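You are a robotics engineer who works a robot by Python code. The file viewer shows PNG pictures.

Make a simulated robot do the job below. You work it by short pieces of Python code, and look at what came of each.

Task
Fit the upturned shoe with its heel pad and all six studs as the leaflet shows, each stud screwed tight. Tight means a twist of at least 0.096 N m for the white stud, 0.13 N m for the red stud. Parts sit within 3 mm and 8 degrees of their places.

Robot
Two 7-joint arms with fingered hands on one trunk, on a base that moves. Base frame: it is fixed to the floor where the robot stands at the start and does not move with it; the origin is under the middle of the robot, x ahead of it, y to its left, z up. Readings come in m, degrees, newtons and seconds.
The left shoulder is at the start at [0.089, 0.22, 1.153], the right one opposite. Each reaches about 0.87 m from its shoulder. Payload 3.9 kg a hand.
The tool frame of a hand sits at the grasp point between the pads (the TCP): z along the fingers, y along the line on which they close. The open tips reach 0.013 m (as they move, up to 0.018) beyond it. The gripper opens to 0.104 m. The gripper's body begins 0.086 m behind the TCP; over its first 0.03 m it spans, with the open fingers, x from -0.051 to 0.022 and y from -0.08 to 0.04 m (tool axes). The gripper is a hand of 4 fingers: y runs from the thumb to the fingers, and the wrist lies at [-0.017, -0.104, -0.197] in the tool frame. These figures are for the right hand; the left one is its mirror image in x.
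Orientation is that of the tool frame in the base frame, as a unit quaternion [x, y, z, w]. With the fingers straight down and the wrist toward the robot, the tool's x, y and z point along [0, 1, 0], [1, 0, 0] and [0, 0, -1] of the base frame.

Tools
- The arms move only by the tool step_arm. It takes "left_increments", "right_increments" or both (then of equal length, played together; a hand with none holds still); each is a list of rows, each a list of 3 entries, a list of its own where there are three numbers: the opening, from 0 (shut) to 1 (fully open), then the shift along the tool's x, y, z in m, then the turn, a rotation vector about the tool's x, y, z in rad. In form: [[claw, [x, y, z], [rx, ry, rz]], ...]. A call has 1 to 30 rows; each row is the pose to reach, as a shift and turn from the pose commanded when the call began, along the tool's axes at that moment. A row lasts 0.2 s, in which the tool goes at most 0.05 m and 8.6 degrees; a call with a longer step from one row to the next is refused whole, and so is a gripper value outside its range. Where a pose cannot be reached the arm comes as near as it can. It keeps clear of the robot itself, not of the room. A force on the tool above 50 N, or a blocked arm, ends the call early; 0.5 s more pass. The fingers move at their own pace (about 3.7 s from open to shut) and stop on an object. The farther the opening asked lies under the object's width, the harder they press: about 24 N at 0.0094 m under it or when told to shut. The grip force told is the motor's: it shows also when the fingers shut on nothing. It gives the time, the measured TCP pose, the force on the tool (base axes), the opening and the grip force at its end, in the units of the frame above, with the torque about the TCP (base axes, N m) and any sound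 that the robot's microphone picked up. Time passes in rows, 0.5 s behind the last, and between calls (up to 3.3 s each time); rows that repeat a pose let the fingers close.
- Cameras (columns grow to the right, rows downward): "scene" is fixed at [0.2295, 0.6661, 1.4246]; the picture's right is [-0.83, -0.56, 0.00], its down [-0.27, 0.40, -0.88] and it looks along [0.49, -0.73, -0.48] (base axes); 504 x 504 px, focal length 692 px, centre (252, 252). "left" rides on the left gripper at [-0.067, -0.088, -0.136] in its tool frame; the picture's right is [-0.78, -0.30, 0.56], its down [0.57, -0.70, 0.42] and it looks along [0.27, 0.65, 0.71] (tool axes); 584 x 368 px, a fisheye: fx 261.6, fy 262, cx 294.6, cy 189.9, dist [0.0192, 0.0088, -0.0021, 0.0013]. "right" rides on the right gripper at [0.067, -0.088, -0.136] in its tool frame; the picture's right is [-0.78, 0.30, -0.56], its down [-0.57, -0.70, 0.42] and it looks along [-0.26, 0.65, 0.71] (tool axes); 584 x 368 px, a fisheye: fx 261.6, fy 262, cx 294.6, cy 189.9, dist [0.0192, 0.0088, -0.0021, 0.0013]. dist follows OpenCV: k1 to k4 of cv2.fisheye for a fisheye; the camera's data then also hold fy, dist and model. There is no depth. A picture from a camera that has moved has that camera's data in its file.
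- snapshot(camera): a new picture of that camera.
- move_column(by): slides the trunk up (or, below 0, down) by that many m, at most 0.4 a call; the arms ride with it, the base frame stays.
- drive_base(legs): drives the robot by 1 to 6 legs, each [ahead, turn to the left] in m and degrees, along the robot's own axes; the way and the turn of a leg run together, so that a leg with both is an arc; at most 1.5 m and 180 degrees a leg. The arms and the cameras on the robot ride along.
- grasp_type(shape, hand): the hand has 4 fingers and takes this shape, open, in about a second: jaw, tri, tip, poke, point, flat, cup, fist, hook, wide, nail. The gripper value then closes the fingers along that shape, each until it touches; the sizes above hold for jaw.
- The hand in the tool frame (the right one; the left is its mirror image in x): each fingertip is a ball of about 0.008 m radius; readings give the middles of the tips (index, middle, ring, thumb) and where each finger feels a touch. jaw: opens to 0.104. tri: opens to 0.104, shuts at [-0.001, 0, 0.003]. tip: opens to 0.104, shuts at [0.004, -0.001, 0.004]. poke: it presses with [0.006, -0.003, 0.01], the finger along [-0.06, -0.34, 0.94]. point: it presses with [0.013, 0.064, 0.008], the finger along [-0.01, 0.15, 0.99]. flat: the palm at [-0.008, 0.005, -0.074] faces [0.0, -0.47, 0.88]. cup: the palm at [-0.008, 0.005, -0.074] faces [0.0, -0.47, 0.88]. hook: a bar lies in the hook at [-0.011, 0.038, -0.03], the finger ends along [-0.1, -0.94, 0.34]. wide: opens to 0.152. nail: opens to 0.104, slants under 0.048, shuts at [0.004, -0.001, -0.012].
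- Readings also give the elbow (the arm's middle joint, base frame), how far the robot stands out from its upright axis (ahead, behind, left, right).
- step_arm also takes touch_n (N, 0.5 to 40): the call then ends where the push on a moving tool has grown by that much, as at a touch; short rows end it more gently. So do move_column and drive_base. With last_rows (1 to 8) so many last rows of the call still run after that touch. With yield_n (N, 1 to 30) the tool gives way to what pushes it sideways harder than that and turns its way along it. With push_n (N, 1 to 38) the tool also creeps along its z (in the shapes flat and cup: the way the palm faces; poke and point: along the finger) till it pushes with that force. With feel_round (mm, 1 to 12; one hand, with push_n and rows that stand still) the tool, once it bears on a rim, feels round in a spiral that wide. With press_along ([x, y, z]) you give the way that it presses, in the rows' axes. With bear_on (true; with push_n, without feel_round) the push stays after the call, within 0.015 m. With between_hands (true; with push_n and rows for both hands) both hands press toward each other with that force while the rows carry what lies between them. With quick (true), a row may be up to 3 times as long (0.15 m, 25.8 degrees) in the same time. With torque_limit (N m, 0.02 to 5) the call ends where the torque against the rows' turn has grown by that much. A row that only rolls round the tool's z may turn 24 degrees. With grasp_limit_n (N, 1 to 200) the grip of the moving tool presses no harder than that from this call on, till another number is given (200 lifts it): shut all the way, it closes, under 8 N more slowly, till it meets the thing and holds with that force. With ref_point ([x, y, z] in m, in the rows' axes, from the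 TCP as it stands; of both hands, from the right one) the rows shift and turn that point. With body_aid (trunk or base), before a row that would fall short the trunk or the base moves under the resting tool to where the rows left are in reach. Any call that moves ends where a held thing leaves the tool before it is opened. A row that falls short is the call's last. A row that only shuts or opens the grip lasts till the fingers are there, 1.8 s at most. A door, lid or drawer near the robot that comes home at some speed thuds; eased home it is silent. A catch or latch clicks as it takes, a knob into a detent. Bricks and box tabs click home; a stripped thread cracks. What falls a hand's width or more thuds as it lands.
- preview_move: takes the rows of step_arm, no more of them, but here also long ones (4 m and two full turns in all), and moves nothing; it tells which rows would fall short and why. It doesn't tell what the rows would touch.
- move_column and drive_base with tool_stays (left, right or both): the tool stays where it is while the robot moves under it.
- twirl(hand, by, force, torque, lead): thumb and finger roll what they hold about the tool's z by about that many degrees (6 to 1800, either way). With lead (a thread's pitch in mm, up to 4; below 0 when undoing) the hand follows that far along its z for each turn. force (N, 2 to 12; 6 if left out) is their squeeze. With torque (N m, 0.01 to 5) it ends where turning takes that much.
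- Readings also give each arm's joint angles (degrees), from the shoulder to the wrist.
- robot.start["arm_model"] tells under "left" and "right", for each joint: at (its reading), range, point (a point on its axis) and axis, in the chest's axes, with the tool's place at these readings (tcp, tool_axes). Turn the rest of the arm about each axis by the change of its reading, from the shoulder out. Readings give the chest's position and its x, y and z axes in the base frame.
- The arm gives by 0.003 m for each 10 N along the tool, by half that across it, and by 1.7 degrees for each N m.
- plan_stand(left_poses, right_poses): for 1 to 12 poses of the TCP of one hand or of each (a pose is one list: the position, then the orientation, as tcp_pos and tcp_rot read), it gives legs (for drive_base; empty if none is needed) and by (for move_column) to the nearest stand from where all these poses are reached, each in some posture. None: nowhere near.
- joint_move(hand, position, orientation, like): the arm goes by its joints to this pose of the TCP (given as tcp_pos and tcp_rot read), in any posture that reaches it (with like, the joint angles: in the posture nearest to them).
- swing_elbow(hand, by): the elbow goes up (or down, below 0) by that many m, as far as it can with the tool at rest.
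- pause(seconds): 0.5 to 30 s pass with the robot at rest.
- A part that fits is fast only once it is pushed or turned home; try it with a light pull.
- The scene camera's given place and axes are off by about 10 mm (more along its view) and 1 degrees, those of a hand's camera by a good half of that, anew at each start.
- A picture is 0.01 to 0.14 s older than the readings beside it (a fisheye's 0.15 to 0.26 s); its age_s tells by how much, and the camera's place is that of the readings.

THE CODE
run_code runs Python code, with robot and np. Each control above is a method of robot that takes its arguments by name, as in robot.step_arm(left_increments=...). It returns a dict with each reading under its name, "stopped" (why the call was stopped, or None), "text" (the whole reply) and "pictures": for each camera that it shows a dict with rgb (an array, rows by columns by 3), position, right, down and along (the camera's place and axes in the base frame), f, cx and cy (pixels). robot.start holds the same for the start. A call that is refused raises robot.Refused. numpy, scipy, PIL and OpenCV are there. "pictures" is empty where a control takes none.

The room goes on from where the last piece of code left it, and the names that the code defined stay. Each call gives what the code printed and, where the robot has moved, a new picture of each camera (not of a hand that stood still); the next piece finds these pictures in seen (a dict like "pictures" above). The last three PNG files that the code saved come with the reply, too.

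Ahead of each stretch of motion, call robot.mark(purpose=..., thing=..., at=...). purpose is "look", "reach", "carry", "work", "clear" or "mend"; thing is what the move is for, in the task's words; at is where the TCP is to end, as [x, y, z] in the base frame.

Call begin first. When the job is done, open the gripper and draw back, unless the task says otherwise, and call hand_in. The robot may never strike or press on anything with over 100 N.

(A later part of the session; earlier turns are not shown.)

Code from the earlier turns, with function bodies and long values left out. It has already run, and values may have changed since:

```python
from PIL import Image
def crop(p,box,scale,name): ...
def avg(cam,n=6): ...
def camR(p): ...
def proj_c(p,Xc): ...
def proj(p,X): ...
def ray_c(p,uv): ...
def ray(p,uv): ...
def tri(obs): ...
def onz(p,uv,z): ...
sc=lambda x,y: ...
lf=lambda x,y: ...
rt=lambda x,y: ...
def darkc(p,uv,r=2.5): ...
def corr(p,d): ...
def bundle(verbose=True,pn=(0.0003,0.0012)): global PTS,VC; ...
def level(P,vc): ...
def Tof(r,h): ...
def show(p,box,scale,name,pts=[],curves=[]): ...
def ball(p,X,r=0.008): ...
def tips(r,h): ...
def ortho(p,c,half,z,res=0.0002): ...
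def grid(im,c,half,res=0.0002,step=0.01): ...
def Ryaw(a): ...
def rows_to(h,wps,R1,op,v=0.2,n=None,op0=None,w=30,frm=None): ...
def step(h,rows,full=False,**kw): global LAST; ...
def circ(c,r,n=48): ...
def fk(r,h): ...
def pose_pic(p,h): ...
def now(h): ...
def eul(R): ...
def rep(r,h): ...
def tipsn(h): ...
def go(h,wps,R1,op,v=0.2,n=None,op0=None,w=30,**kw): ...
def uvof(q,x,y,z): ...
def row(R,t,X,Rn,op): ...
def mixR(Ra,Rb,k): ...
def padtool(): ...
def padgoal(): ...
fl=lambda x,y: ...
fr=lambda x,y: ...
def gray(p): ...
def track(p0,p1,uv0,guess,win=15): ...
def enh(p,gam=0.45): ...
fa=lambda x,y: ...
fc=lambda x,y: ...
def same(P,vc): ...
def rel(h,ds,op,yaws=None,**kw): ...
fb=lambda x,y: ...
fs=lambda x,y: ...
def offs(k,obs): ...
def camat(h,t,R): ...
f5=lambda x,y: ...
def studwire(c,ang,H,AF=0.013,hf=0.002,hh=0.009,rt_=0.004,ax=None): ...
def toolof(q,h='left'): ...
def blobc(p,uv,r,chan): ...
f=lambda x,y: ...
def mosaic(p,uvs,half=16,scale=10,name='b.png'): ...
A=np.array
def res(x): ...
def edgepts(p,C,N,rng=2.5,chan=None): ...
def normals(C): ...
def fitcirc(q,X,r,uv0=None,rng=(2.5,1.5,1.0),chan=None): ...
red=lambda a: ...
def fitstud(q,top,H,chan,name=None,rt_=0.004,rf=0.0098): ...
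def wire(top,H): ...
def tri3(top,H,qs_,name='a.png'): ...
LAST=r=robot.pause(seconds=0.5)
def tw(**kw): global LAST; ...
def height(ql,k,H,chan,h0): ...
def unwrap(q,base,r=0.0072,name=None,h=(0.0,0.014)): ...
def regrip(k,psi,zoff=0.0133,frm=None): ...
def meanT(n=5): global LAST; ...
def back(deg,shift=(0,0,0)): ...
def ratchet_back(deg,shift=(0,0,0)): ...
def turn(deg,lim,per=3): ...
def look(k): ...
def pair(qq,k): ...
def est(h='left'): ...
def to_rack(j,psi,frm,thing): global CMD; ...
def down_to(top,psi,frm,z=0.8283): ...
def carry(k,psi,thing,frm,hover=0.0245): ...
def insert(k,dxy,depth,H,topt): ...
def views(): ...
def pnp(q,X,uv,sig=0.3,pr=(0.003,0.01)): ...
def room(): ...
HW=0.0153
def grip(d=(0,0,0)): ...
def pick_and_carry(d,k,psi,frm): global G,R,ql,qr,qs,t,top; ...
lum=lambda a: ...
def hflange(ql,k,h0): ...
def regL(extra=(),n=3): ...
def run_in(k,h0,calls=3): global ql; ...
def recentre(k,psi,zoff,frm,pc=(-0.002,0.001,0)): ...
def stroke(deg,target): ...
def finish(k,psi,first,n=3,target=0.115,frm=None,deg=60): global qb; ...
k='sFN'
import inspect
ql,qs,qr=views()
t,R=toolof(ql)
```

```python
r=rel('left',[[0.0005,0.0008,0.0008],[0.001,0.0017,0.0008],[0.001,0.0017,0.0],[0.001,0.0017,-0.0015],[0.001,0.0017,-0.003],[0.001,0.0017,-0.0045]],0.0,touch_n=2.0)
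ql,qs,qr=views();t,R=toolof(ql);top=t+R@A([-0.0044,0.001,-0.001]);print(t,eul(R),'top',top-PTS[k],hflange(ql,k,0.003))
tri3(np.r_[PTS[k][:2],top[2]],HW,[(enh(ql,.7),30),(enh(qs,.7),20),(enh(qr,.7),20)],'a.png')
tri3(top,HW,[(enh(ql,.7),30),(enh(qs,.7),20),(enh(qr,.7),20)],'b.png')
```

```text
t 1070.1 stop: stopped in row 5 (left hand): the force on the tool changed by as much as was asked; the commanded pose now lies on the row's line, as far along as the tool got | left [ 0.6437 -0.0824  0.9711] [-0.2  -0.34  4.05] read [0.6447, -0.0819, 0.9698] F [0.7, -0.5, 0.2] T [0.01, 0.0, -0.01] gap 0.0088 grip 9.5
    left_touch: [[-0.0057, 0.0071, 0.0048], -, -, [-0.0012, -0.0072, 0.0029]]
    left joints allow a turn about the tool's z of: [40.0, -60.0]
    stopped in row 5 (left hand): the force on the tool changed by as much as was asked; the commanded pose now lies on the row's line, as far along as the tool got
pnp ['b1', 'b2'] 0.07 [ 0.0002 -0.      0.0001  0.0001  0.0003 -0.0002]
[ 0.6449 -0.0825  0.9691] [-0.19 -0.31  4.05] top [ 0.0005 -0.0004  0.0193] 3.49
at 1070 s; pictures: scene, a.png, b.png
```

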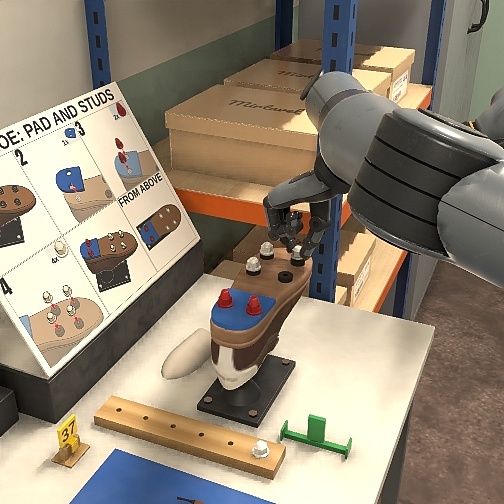

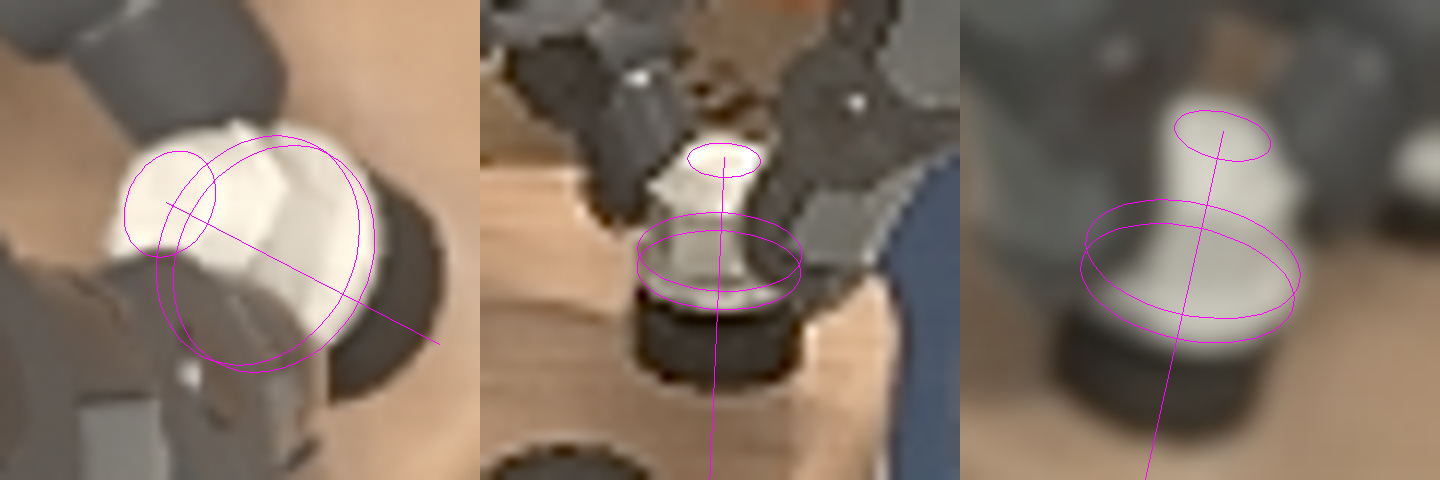

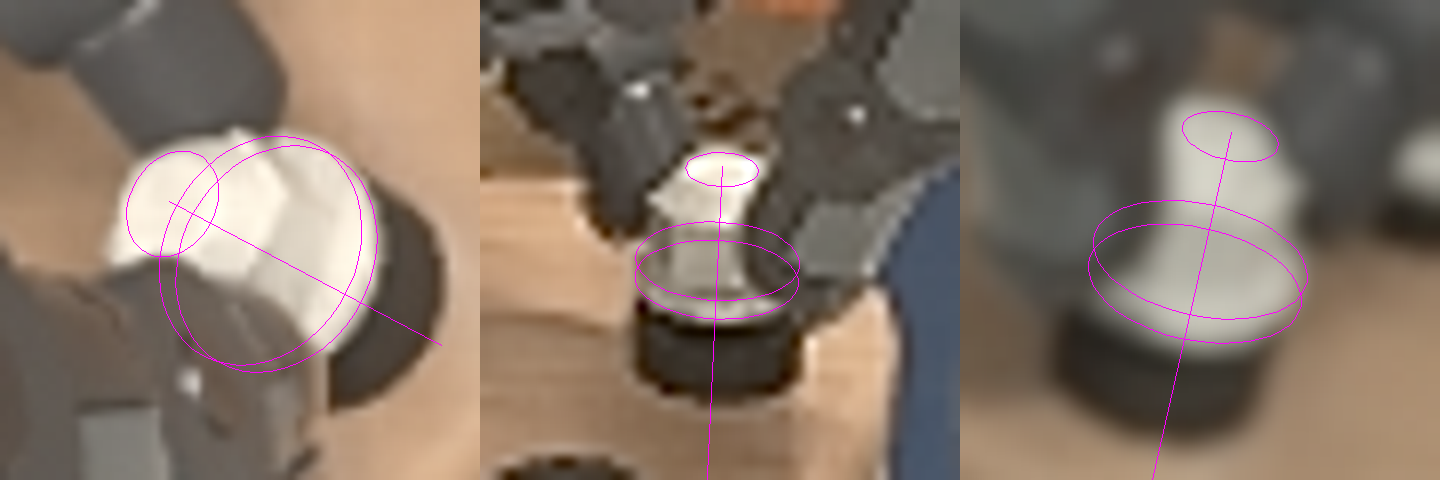

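```python
r=rel('left',[[0,0,-0.001],[0,0,-0.002]],0.0,touch_n=2.5)
ql,qs,qr=views();t,R=toolof(ql);top=t+R@A([-0.0044,0.001,-0.001]);print(t,eul(R),'top',top-PTS[k],hflange(ql,k,0.003))
tri3(np.r_[PTS[k][:2],top[2]],HW,[(enh(ql,.7),30),(enh(qs,.7),20),(enh(qr,.7),20)],'a.png')
```

```text
t 1071.2 stop: stopped in row 2 (left hand): the force on the tool changed by as much as was asked; the commanded pose now lies on the row's line, as far along as the tool got | left [ 0.6441 -0.0827  0.9707] [-0.25 -0.4   4.11] read [0.6452, -0.0823, 0.9694] F [1.7, -1.5, 0.5] T [0.01, -0.05, 0.02] gap 0.0086 grip 10.1
    left_touch: [[-0.0061, 0.0056, 0.0036], -, -, [-0.0002, -0.008, 0.0025]]
    left joints allow a turn about the tool's z of: [40.0, -60.0]
    stopped in row 2 (left hand): the force on the tool changed by as much as was asked; the commanded pose now lies on the row's line, as far along as the tool got
pnp ['b1', 'b2'] 0.09 [ 0.     -0.0001  0.0002  0.0003  0.0001 -0.0001]
[ 0.6456 -0.0829  0.9695] [-0.24 -0.37  4.07] top [ 0.0012 -0.0008  0.0196] 4.34
at 1071 s; pictures: scene, a.png
```

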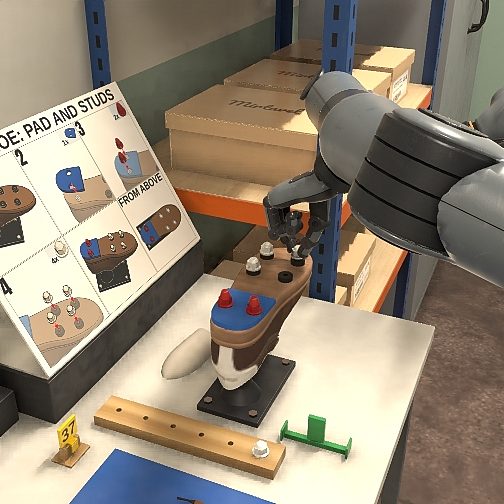

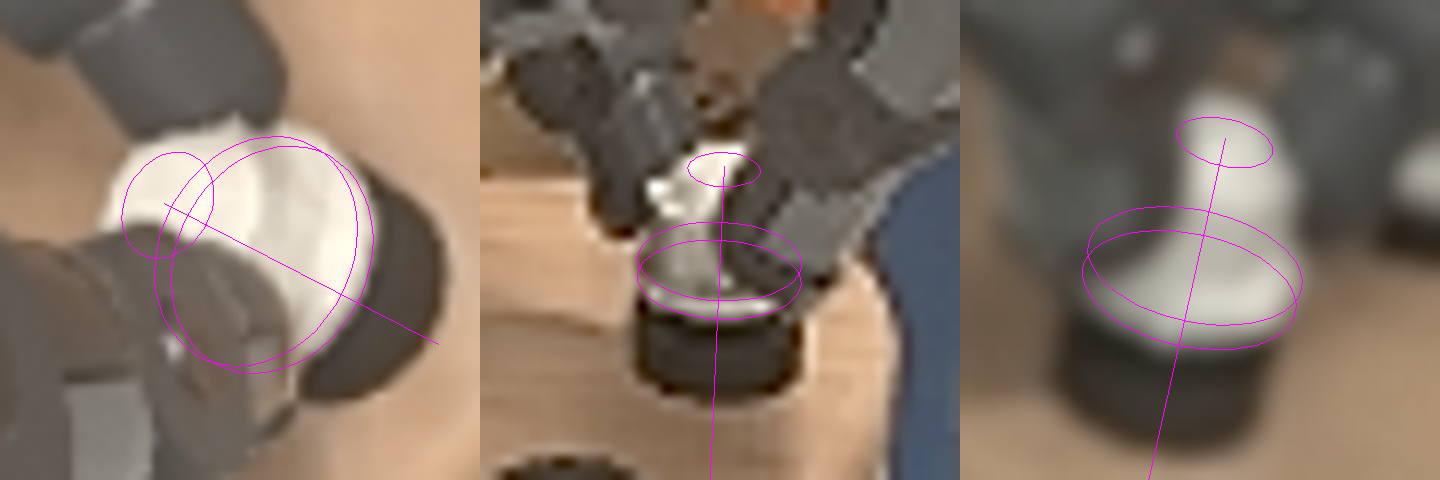

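```python
print(LAST['text'][:2500])
r=robot.snapshot(camera='left');print(r['text'][:1500])
ql,qs,qr=views();t,R=toolof(ql);top=t+R@A([-0.0044,0.001,-0.001]);print(t,eul(R),'top',top-PTS[k],hflange(ql,k,0.003))
tri3(np.r_[PTS[k][:2],top[2]],HW,[(enh(ql,.7),30),(enh(qs,.7),20),(enh(qr,.7),20)],'a.png')
show(enh(ql,.7),(200,150,380,330),5,'b.png')
```

```text
t: 1071.2
left_tcp_pos: [0.6452, -0.0823, 0.9694]
left_tcp_rot: [0.681, 0.732, 0.001, 0.003]
left_wrist_force: [1.7, -1.5, 0.5]
left_torque: [0.01, -0.05, 0.02]
left_finger_gap: 0.0086
left_gripper_force: 10.1
left_shape: tip
left_fingertips: [[-0.0077, 0.0105, 0.0041], [0.0107, -0.0021, -0.0563], [0.0302, -0.0038, -0.064], [-0.0004, -0.0109, 0.0019]]
left_touch: [[-0.0061, 0.0056, 0.0036], -, -, [-0.0002, -0.008, 0.0025]]
left_joint angles: [103.2, 27.7, -91.3, 66.8, -104.4, 65.6, -109.0]
left_elbow: [0.3699, 0.2191, 1.2417]
right_tcp_pos: [0.5752, -0.2477, 0.9853]
right_tcp_rot: [0.618, 0.763, 0.191, 0.001]
right_wrist_force: [0.4, -0.3, -0.3]
right_torque: [-0.02, 0.04, 0.0]
right_finger_gap: 0.0766
right_gripper_force: 0.0
right_shape: tri
right_fingertips: [[0.0114, 0.0473, 0.004], [-0.0104, 0.0465, 0.0032], [-0.0299, -0.0067, -0.0544], [0.0004, -0.0486, 0.0031]]
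right_joint angles: [29.0, 95.3, -33.9, 109.2, -87.4, 26.4, -161.5]
right_elbow: [0.1375, -0.5031, 1.1807]
left joints allow a turn about the tool's z of: [40.0, -60.0]
trunk travel left (down, up): [-0.599, 0.341]
robot x, y, heading: [-0.0029, -0.0039, 0.1]
stands out: [0.688, 0.235, 0.296, 0.574]
chest position: [0.0005, -0.0009, 1.1474]
chest axes: [[1.0, -0.0001, -0.0007], [0.0001, 1.0, 0.0004], [0.0007, -0.0004, 1.0]]
stopped in row 2 (left hand): the force on the tool changed by as much as was asked; the commanded pose now lies on the row's line, as far along as the tool got
taken
pnp ['b1', 'b2'] 0.09 [ 0.0001 -0.0001  0.0002  0.0003  0.0001 -0.0001]
[ 0.6455 -0.0828  0.9694] [-0.24 -0.37  4.07] top [ 0.0012 -0.0008  0.0196] 4.31
at 1071 s; pictures: a.png, b.png
```

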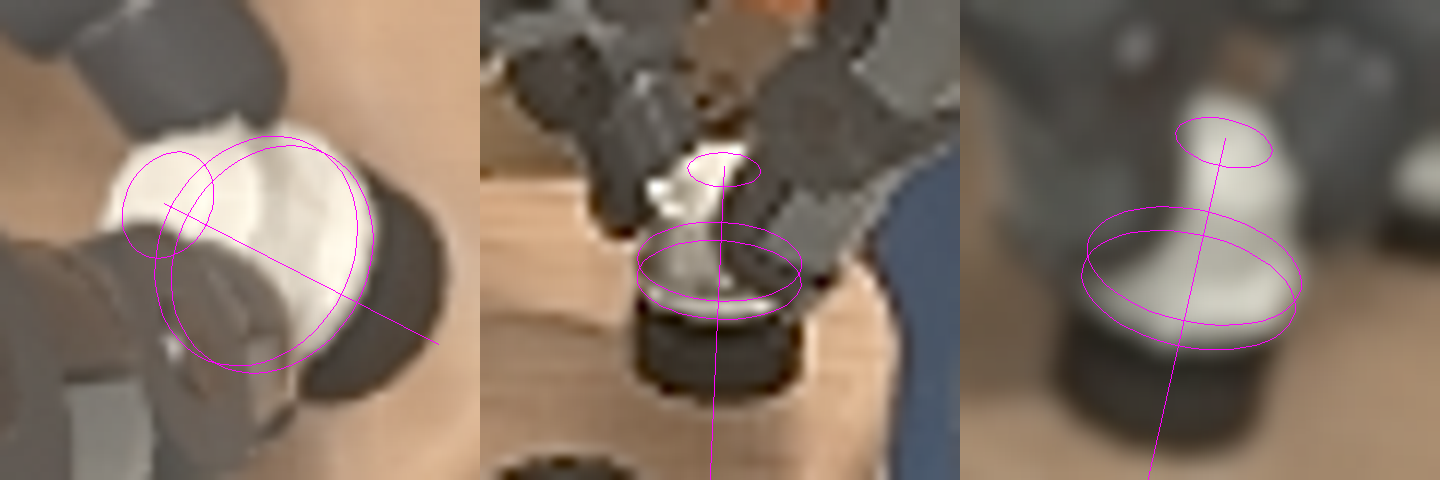

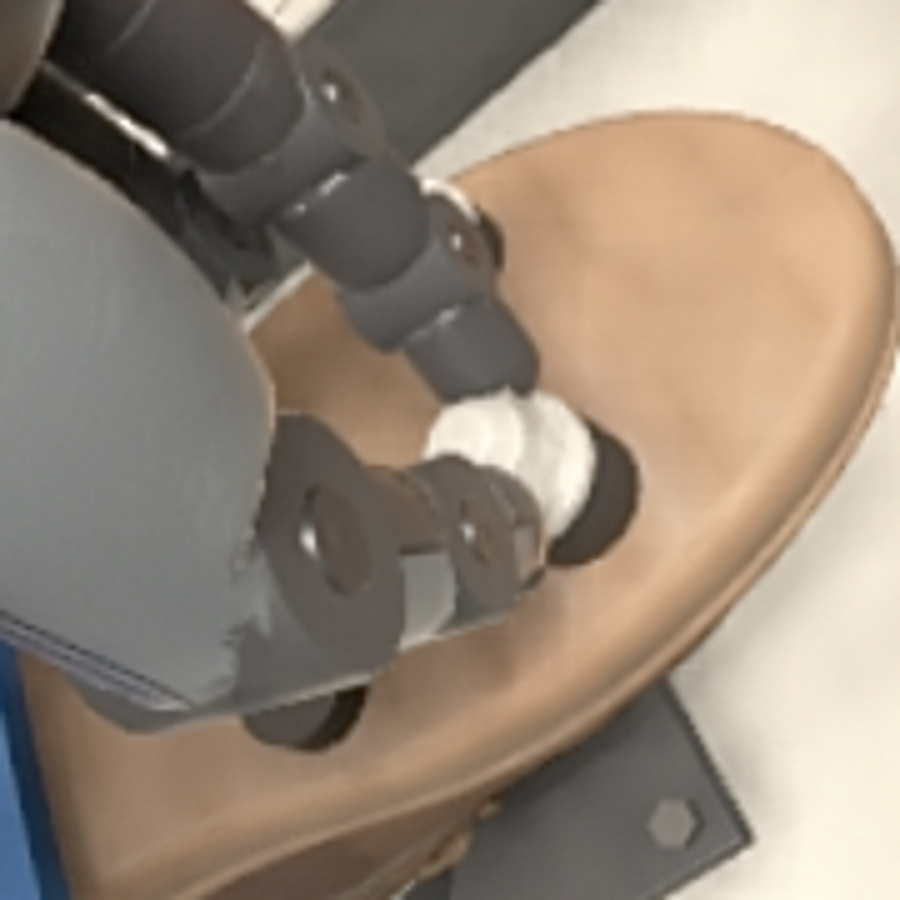

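```python
T,F=meanT(1);print(LAST['left_fingertips'],LAST['left_touch'],LAST['left_finger_gap'],LAST['left_gripper_force'])
ql,qs,qr=views();t,R=toolof(ql);top=t+R@A([-0.0044,0.001,-0.001]);print(t,eul(R),'top',top-PTS[k],hflange(ql,k,0.003))
tri3(np.r_[PTS[k][:2],top[2]],HW,[(enh(ql,.7),30),(enh(qs,.7),20),(enh(qr,.7),20)],'a.png')
show(enh(ql,.7),(200,150,380,330),5,'b.png')
```

```text
Tz [0.01] T [ 0.01 -0.04  0.01] F [ 2.54 -0.93 -0.17]
[[-0.0077, 0.0105, 0.0041], [0.0107, -0.0021, -0.0563], [0.0302, -0.0038, -0.064], [-0.0004, -0.0109, 0.0019]] [[-0.0063, 0.0062, 0.0041], None, None, [-0.001, -0.0083, 0.0015]] 0.0085 10.0
pnp ['b1', 'b2'] 0.1 [ 0.0001 -0.0003  0.0003  0.0004  0.0001 -0.0003]
[ 0.6457 -0.0829  0.9695] [-0.25 -0.38  4.07] top [ 0.0013 -0.0009  0.0197] 4.74
at 1072 s; pictures: scene, a.png, b.png
```

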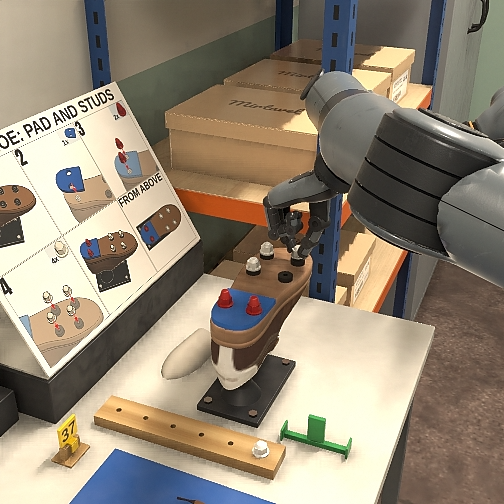

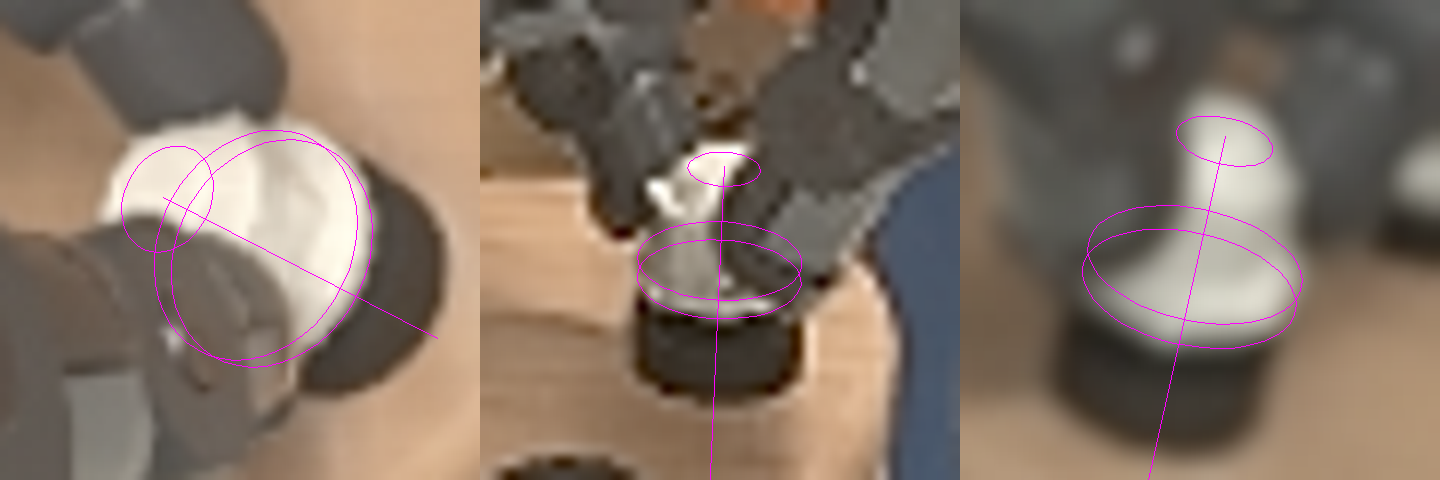

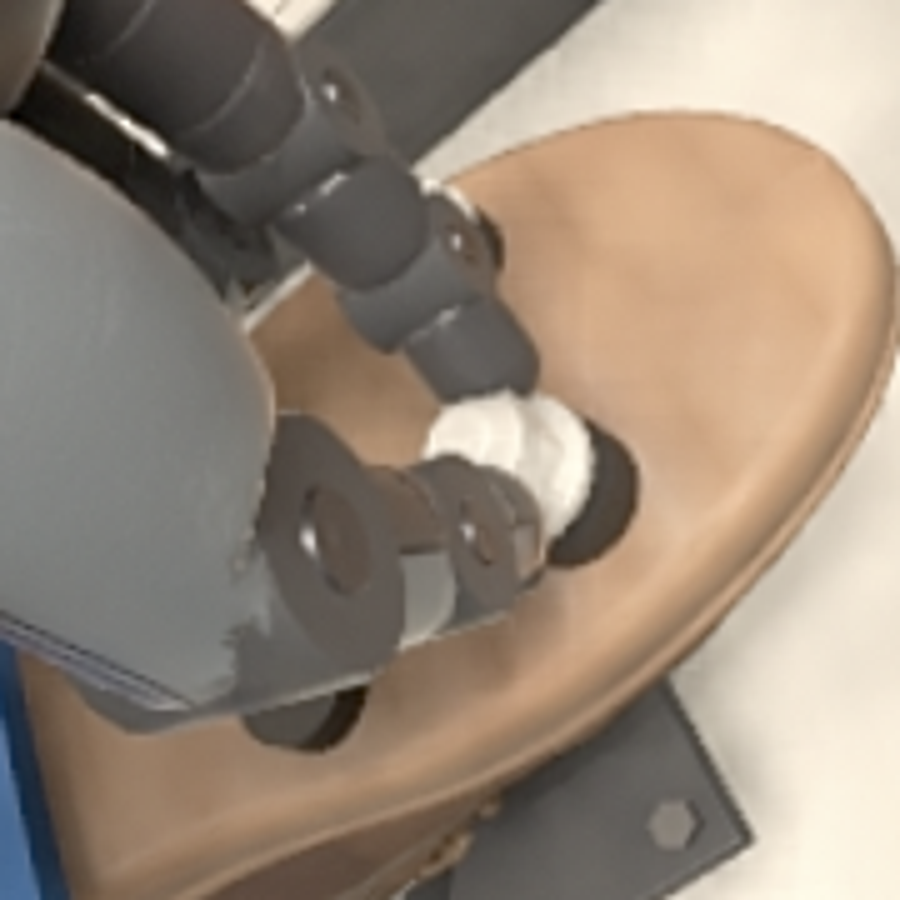

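```python
r=rel('left',[[0.0006,-0.0002,0]]*5,0.0,push_n=3)
print(LAST['left_fingertips'],LAST['text'][-400:])
ql,qs,qr=views();t,R=toolof(ql);top=t+R@A([-0.0044,0.001,-0.001]);print(t,eul(R),'top',top-PTS[k],hflange(ql,k,0.003))
tri3(PTS[k]+[0,0,0.0182],HW,[(enh(ql,.7),30),(enh(qs,.7),20),(enh(qr,.7),20)],'a.png')
show(enh(ql,.7),(200,150,380,330),5,'b.png')
```

```text
t 1072.9 stop: None | left [ 0.6447 -0.0825  0.9687] [-0.29 -0.56  4.1 ] read [0.6437, -0.0824, 0.9679] F [2.5, -0.7, 2.8] T [-0.03, -0.09, 0.02] gap 0.0084 grip 10.3
    left_mean force: [2.83, -1.14, 2.28]
    left_touch: [[-0.0066, 0.0054, 0.0039], -, -, [-0.0019, -0.0079, 0.0019]]
    right_mean force: [-0.07, -0.05, -0.22]
    left joints allow a turn about the tool's z of: [40.0, -60.0]
[[-0.0077, 0.0097, 0.0041], [0.0107, -0.0021, -0.0563], [0.0302, -0.0038, -0.064], [-0.0004, -0.0109, 0.0019]] [29.0, 95.3, -34.0, 109.2, -87.4, 26.4, -161.5]
right_elbow: [0.1375, -0.5031, 1.1807]
left joints allow a turn about the tool's z of: [40.0, -60.0]
trunk travel left (down, up): [-0.599, 0.341]
robot x, y, heading: [-0.0029, -0.0039, 0.1]
stands out: [0.688, 0.235, 0.296, 0.574]
chest position: [0.0001, -0.0009, 1.1475]
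chest axes: [[1.0, 0.0, -0.0003], [0.0, 1.0, 0.0003], [0.0003, -0.0003, 1.0]]
pnp ['b1', 'b2'] 0.12 [ 0.     -0.0003  0.0003  0.0004 -0.     -0.0003]
[ 0.6454 -0.0829  0.9676] [-0.3  -0.47  4.02] top [ 0.001  -0.0008  0.0178] 3.12
at 1073 s; pictures: scene, a.png, b.png
```

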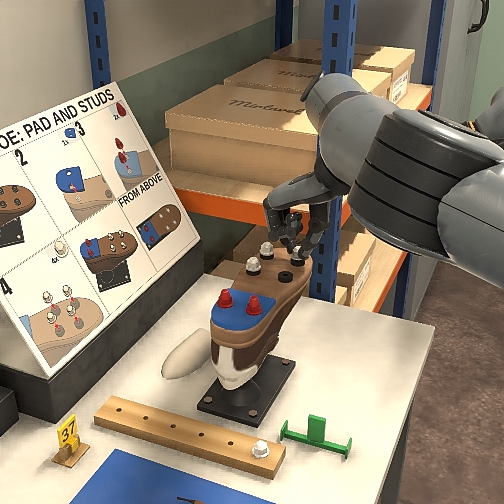

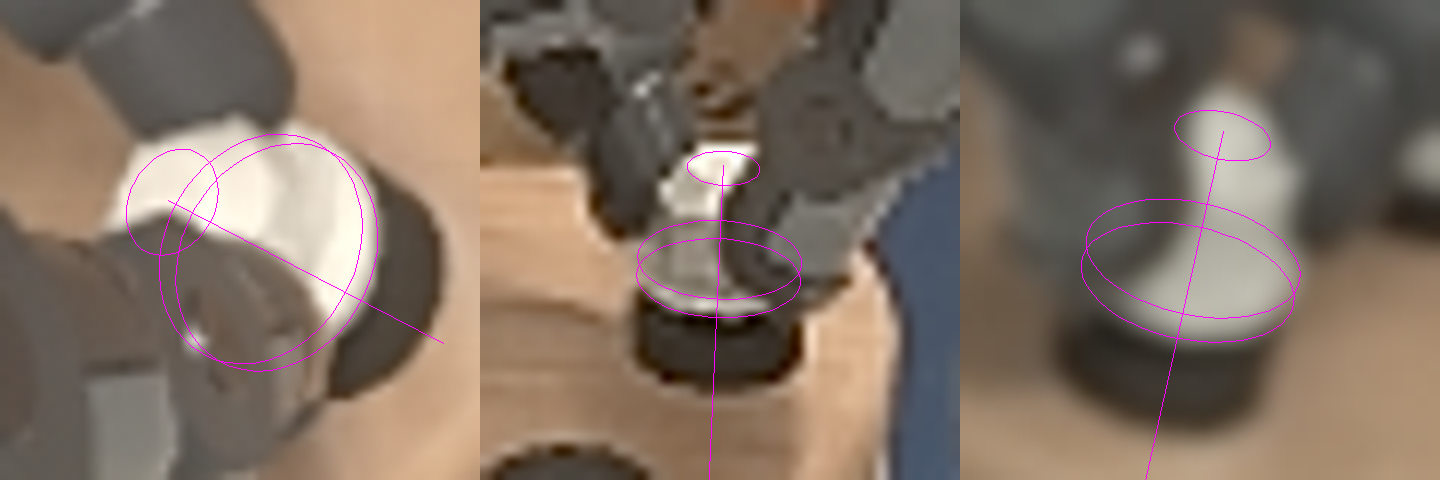

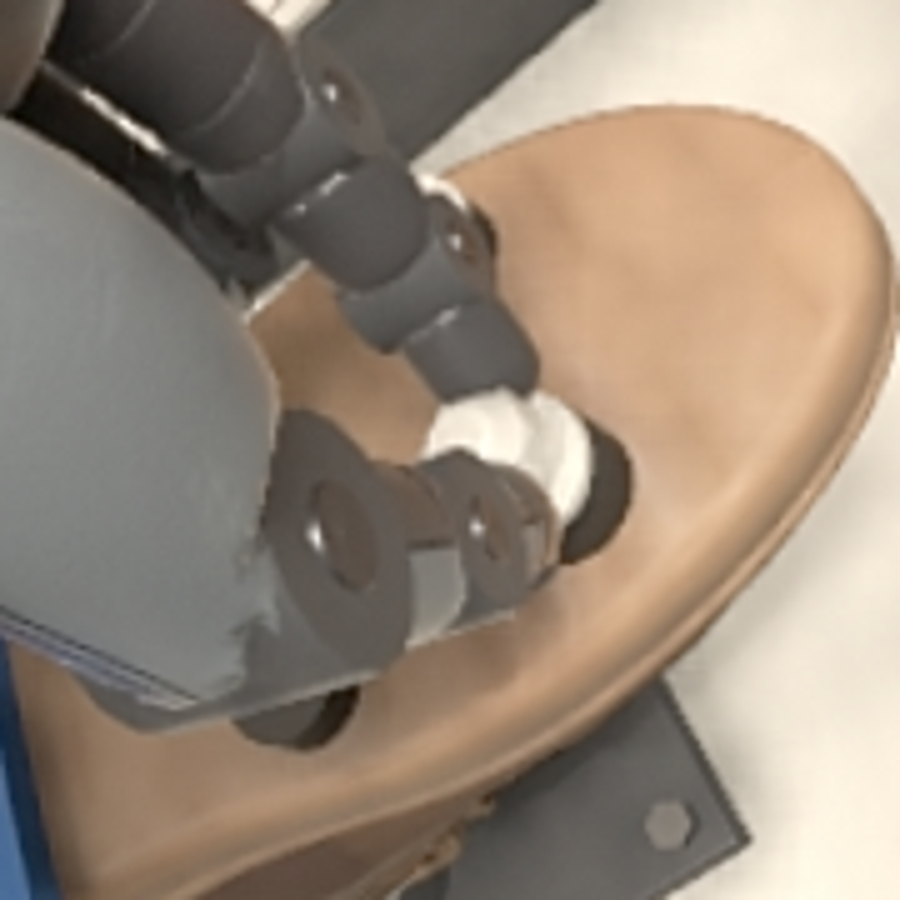

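```python
robot.mark(purpose='work',thing='white stud',at=(PTS[k]+[0,0.003,0.013]).tolist())
r=tw(by=240,lead=1.0,force=6,torque=0.06);ql=look(k);print('flange',hflange(ql,k,0.0025),r['left_joint angles'])
ql,qs,qr=views()
tri3(PTS[k]+[0,0,0.0178],HW,[(enh(ql,.7),30),(enh(qs,.7),20),(enh(qr,.7),20)],'a.png')
show(enh(ql,.7),(200,150,380,330),5,'b.png')
```

```text
t 1099.1 stop: None | left [ 0.6443 -0.0858  0.9686] [  0.41  -0.73 -16.4 ] read [0.6451, -0.0849, 0.9683] F [0.2, -1.1, 0.5] T [0.02, 0.03, 0.0] gap 0.0167 grip 0.0
    left_mean force: [0.32, -0.67, -0.18]
    left_touch: [[-0.0057, 0.0084, 0.0032], -, -, -]
    right_mean force: [-0.09, -0.09, 0.23]
    fingers rolled: 240.0
    strokes: 4
pnp ['b2'] 0.07 [ 0.0003  0.0004 -0.0003 -0.0005  0.0003 -0.0001]
  tool [ 0.6443 -0.0853  0.9673] [  0.38  -0.64 -16.35] stud in tool [-0.0007  0.0016  0.0065] tips [-0.0076, 0.015, 0.0038] [0.001, -0.0154, 0.003]
flange 3.05 [99.2, 32.7, -88.8, 69.9, -101.0, 54.9, -131.0]
pnp ['b2'] 0.07 [ 0.0003  0.0003 -0.0003 -0.0004  0.0003 -0.0001]
at 1099 s; pictures: scene, left, a.png, b.png
```

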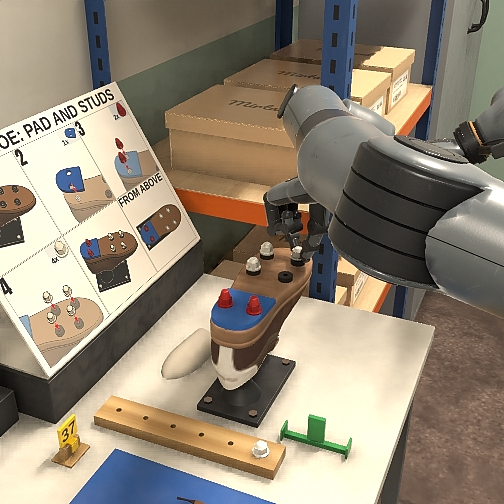

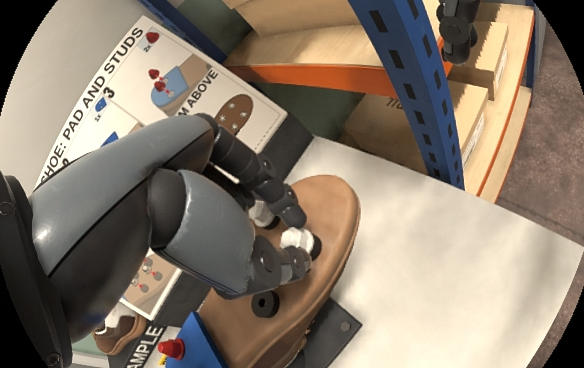

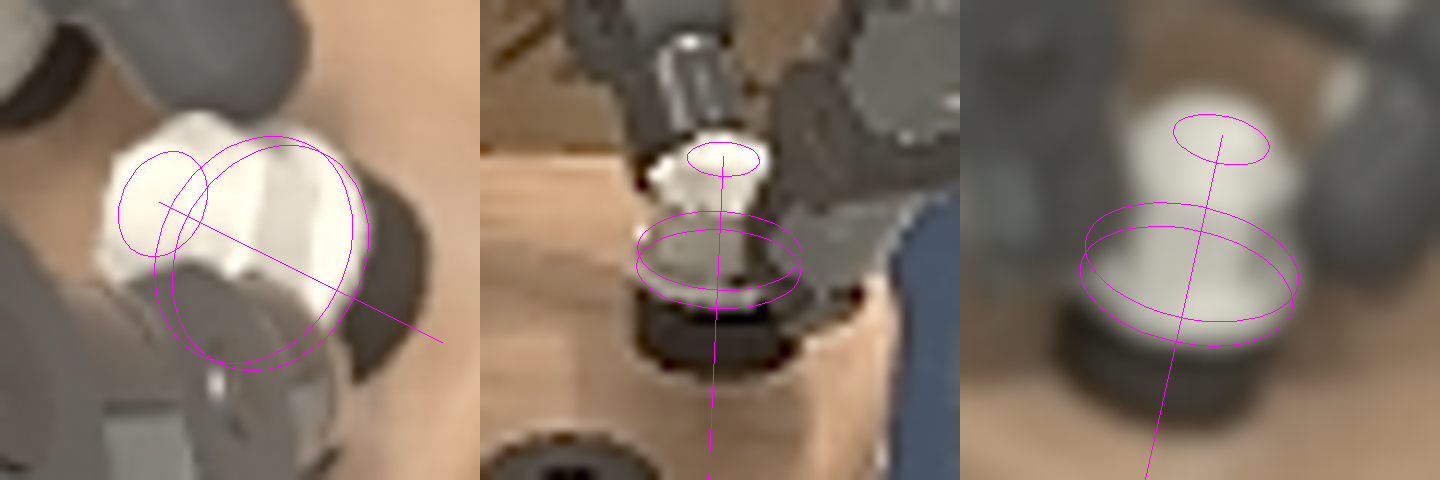

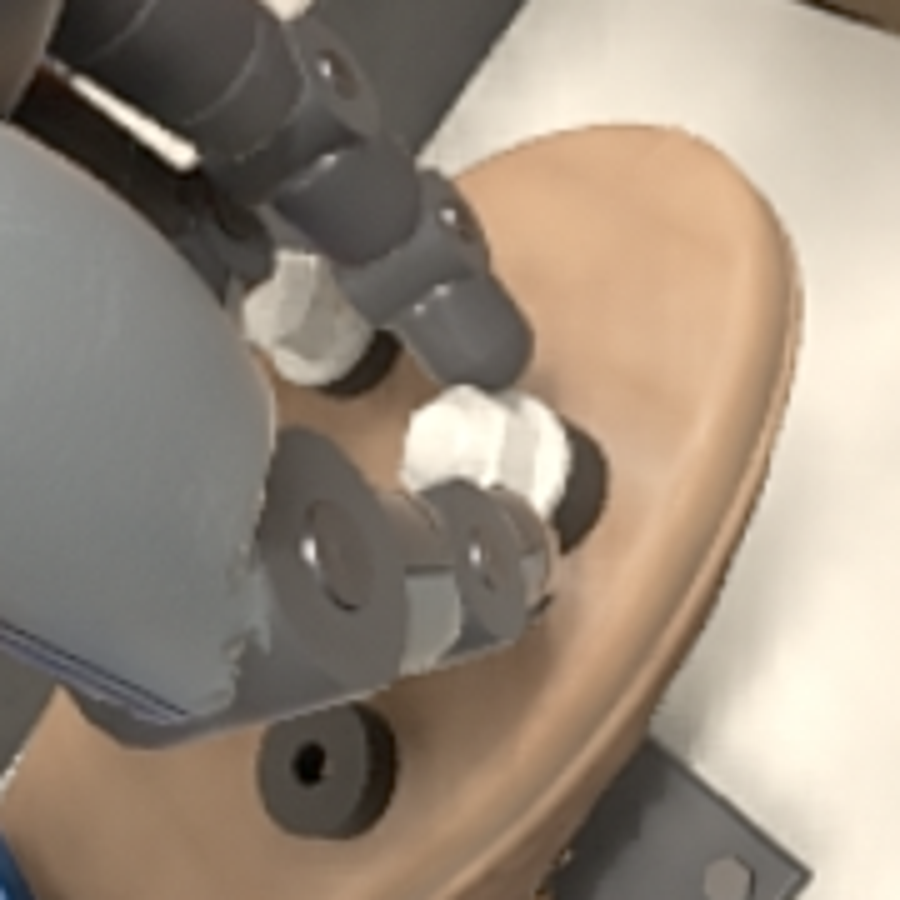

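```python
src=inspect.getsource(regL).replace('305<p0[1]<360','298<p0[1]<360');exec(src)
ql,qs,qr=views();t,R=toolof(ql);print(t,eul(R),hflange(ql,k,0.0025))
tri3(PTS[k]+[0,0,0.0178],HW,[(enh(ql,.7),30),(enh(qs,.7),20),(enh(qr,.7),20)],'a.png')
tri3(PTS['sFF']+[0,0,0.0148],HW,[(enh(ql,.7),30),(enh(qs,.7),20),(enh(qr,.7),20)],'b.png')
tri3(PTS['sMF']+[0,0,0.0148],HW,[(enh(ql,.7),30),(enh(qs,.7),20),(enh(qr,.7),20)],'c.png')
```

```text
pnp ['sMN', 'b2'] 0.24 [ 0.0009  0.001   0.0002 -0.0002 -0.0001 -0.0001]
[ 0.6441 -0.0851  0.9664] [  0.39  -0.66 -16.34] 2.06
at 1099 s; pictures: a.png, b.png, c.png
```

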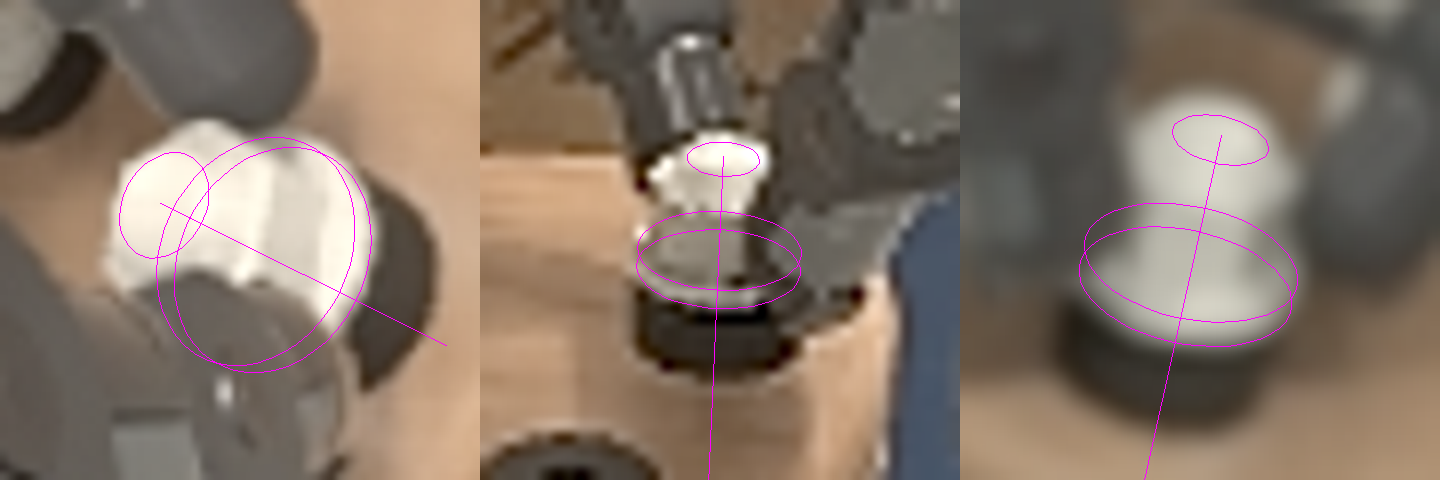

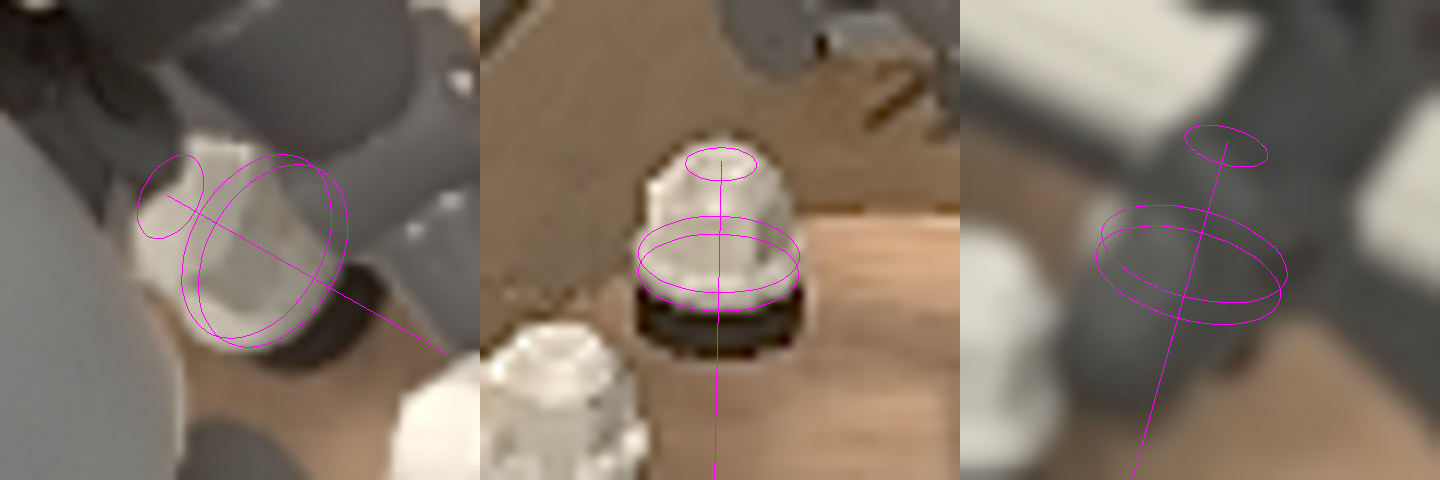

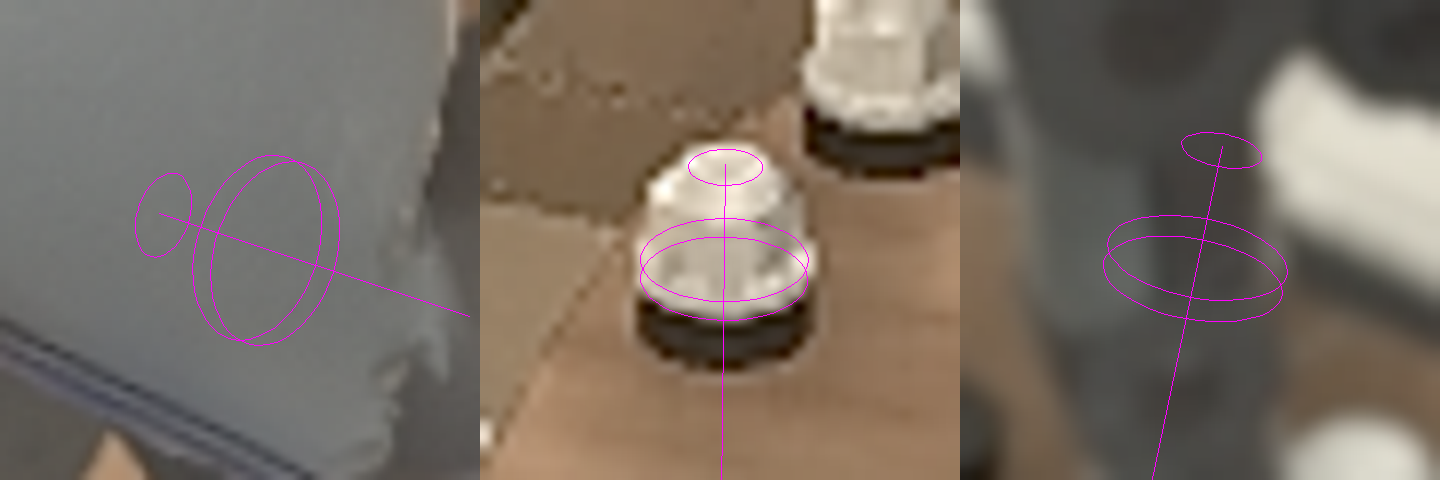

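```python
recentre(k,0,0.0148,toolof(ql))
run_in(k,2.3,calls=2)
```

```text
t 1100.5 stop: None | left [ 0.6421 -0.0842  0.9675] [-0.13 -0.31 -0.1 ] read [0.6438, -0.0841, 0.9668] F [0.5, 0.5, -0.7] T [0.0, 0.0, -0.01] gap 0.0221 grip 0.1
    left joints allow a turn about the tool's z of: [40.0, -60.0]
t 1156.1 stop: None | left [ 0.6432 -0.0873  0.9675] [  0.7   -1.51 -20.99] read [0.6417, -0.0863, 0.9666] F [0.0, -0.3, -0.2] T [-0.01, -0.02, 0.01] gap 0.0209 grip 0.1
    left_mean force: [-0.27, 0.58, 0.29]
    right_mean force: [0.08, -0.08, -0.09]
    fingers rolled: 480.0
    strokes: 8
pnp ['sMN', 'b2'] 0.16 [ 0.0005 -0.0002  0.0005  0.0002  0.      0.0002]
  tool [ 0.6431 -0.087   0.9653] [  0.8   -1.44 -21.02] stud in tool [0.0015 0.0021 0.0045] tips [-0.0081, 0.0167, 0.0035] [0.0, -0.019, 0.0025]
flange 1.44 [98.2, 33.6, -88.1, 70.7, -100.5, 52.5, -136.0]
t 1217.1 stop: None | left [ 0.6423 -0.0881  0.9676] [  1.37  -2.   -22.32] read [0.6421, -0.0868, 0.9665] F [-0.3, 0.3, 0.3] T [-0.03, -0.02, -0.03] gap 0.0338 grip 0.1
    left_mean force: [-0.83, -0.8, -0.59]
    right_mean force: [0.21, 0.04, 0.24]
    fingers rolled: 480.0
    strokes: 8
pnp ['b2'] 0.08 [-0.0001 -0.0004  0.0003  0.0005 -0.0001 -0.    ]
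  tool [ 0.6434 -0.0874  0.966 ] [  1.45  -2.02 -22.39] stud in tool [0.0017 0.0016 0.0052] tips [-0.0087, 0.0238, 0.0055] [-0.0003, -0.0265, 0.0033]
flange 0.55 [98.1, 33.7, -88.0, 71.0, -101.0, 51.9, -137.0]
pnp ['b2'] 0.08 [-0.0001 -0.0004  0.0003  0.0005 -0.0001 -0.    ]
at 1217 s; pictures: scene, left, a.png, b.png, c.png
```

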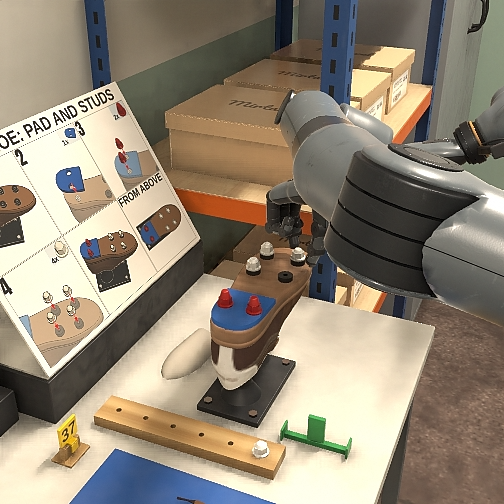

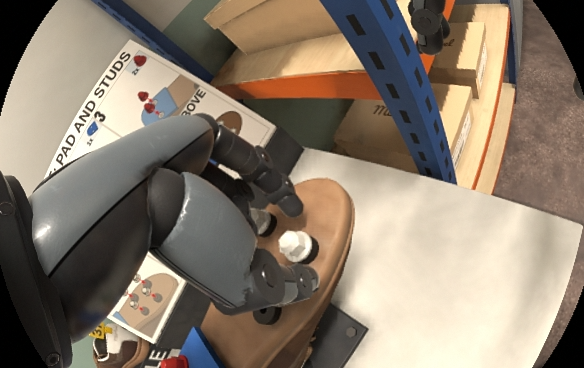

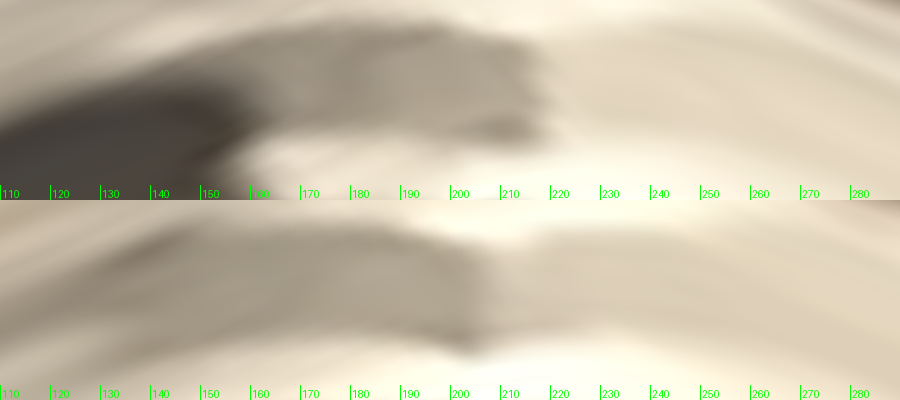

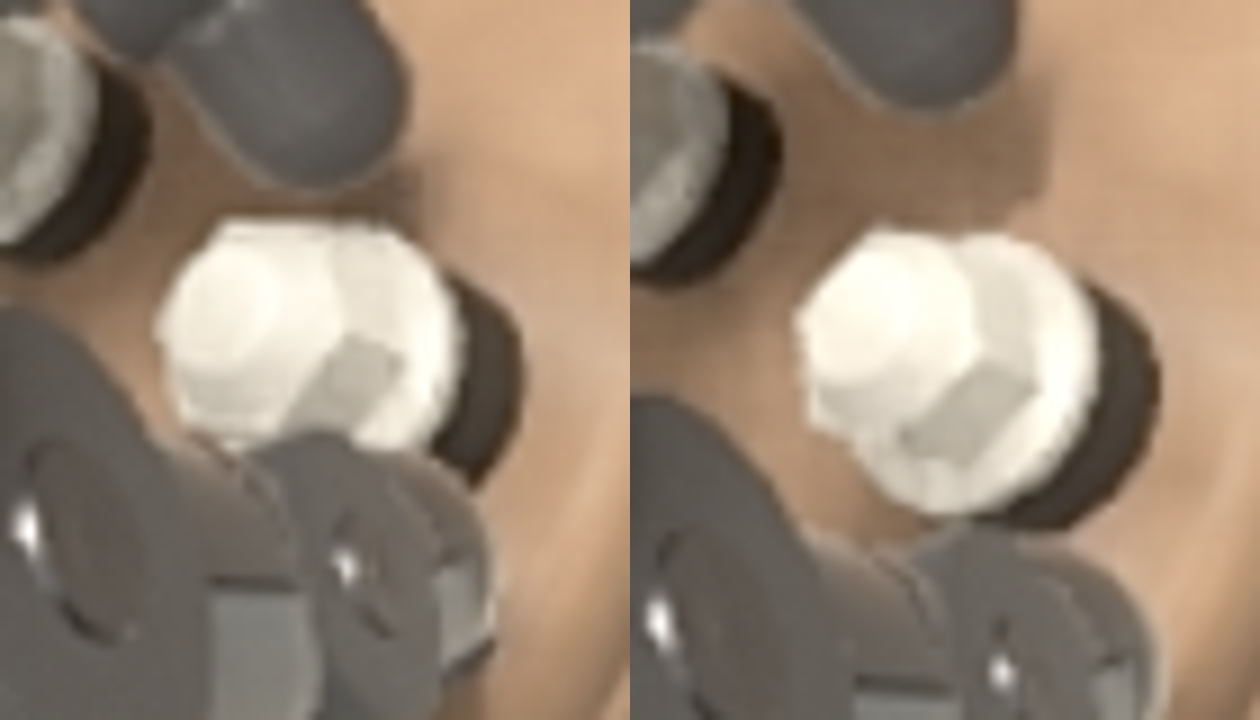

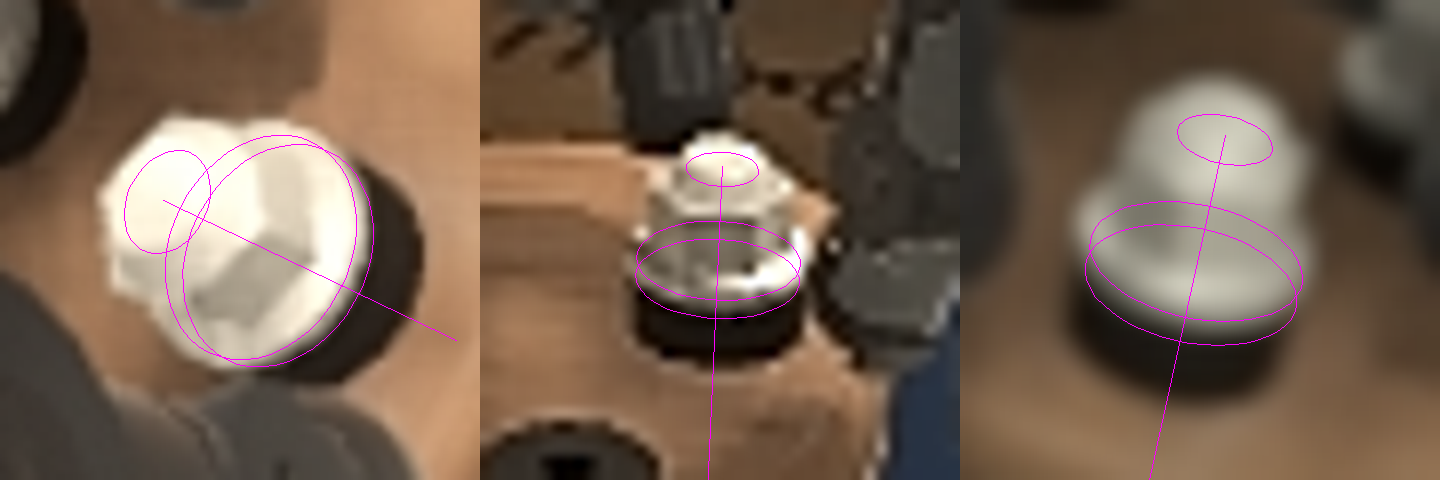

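```python
recentre(k,-8,0.0138,toolof(ql))
r=tw(by=480,lead=0.9,force=7,torque=0.06);ql=look(k);print('flange',hflange(ql,k,0.0),r['left_joint angles']);pair([ql],k)
ql,qs,qr=views();tri3(PTS[k]+[0,0,0.0148],HW,[(ql,30),(qs,20),(qr,20)],'c.png')
```

```text
t 1218.4 stop: None | left [ 0.6443 -0.0838  0.9661] [ 0.02 -0.05 -8.02] read [0.6447, -0.084, 0.9647] F [0.5, -0.7, 0.4] T [0.0, -0.01, 0.01] gap 0.034 grip 0.0
    left joints allow a turn about the tool's z of: [30.0, -70.0]
t 1274.8 stop: None | left [ 0.6446 -0.0882  0.9655] [  0.58  -0.84 -18.57] read [0.6436, -0.0871, 0.9647] F [0.0, 0.3, 1.0] T [0.0, -0.01, -0.02] gap 0.0219 grip 0.0
    left_mean force: [-1.76, -2.27, -0.2]
    right_mean force: [0.12, 0.08, -0.04]
    fingers rolled: 480.0
    strokes: 8
pnp ['sMN', 'b2'] 0.14 [ 0.0001 -0.0003  0.0005  0.0002 -0.0002  0.0003]
  tool [ 0.6452 -0.0876  0.9639] [  0.58  -0.82 -18.58] stud in tool [0.0013 0.     0.0031] tips [-0.008, 0.0163, 0.0042] [-0.0002, -0.019, 0.0026]
flange -1.41 [98.5, 32.4, -88.3, 69.2, -100.6, 53.8, -133.9]
pnp ['sMN', 'b2'] 0.13 [ 0.0001 -0.0003  0.0004  0.0002 -0.0002  0.0003]
at 1275 s; pictures: scene, left, a.png, b.png, c.png
```

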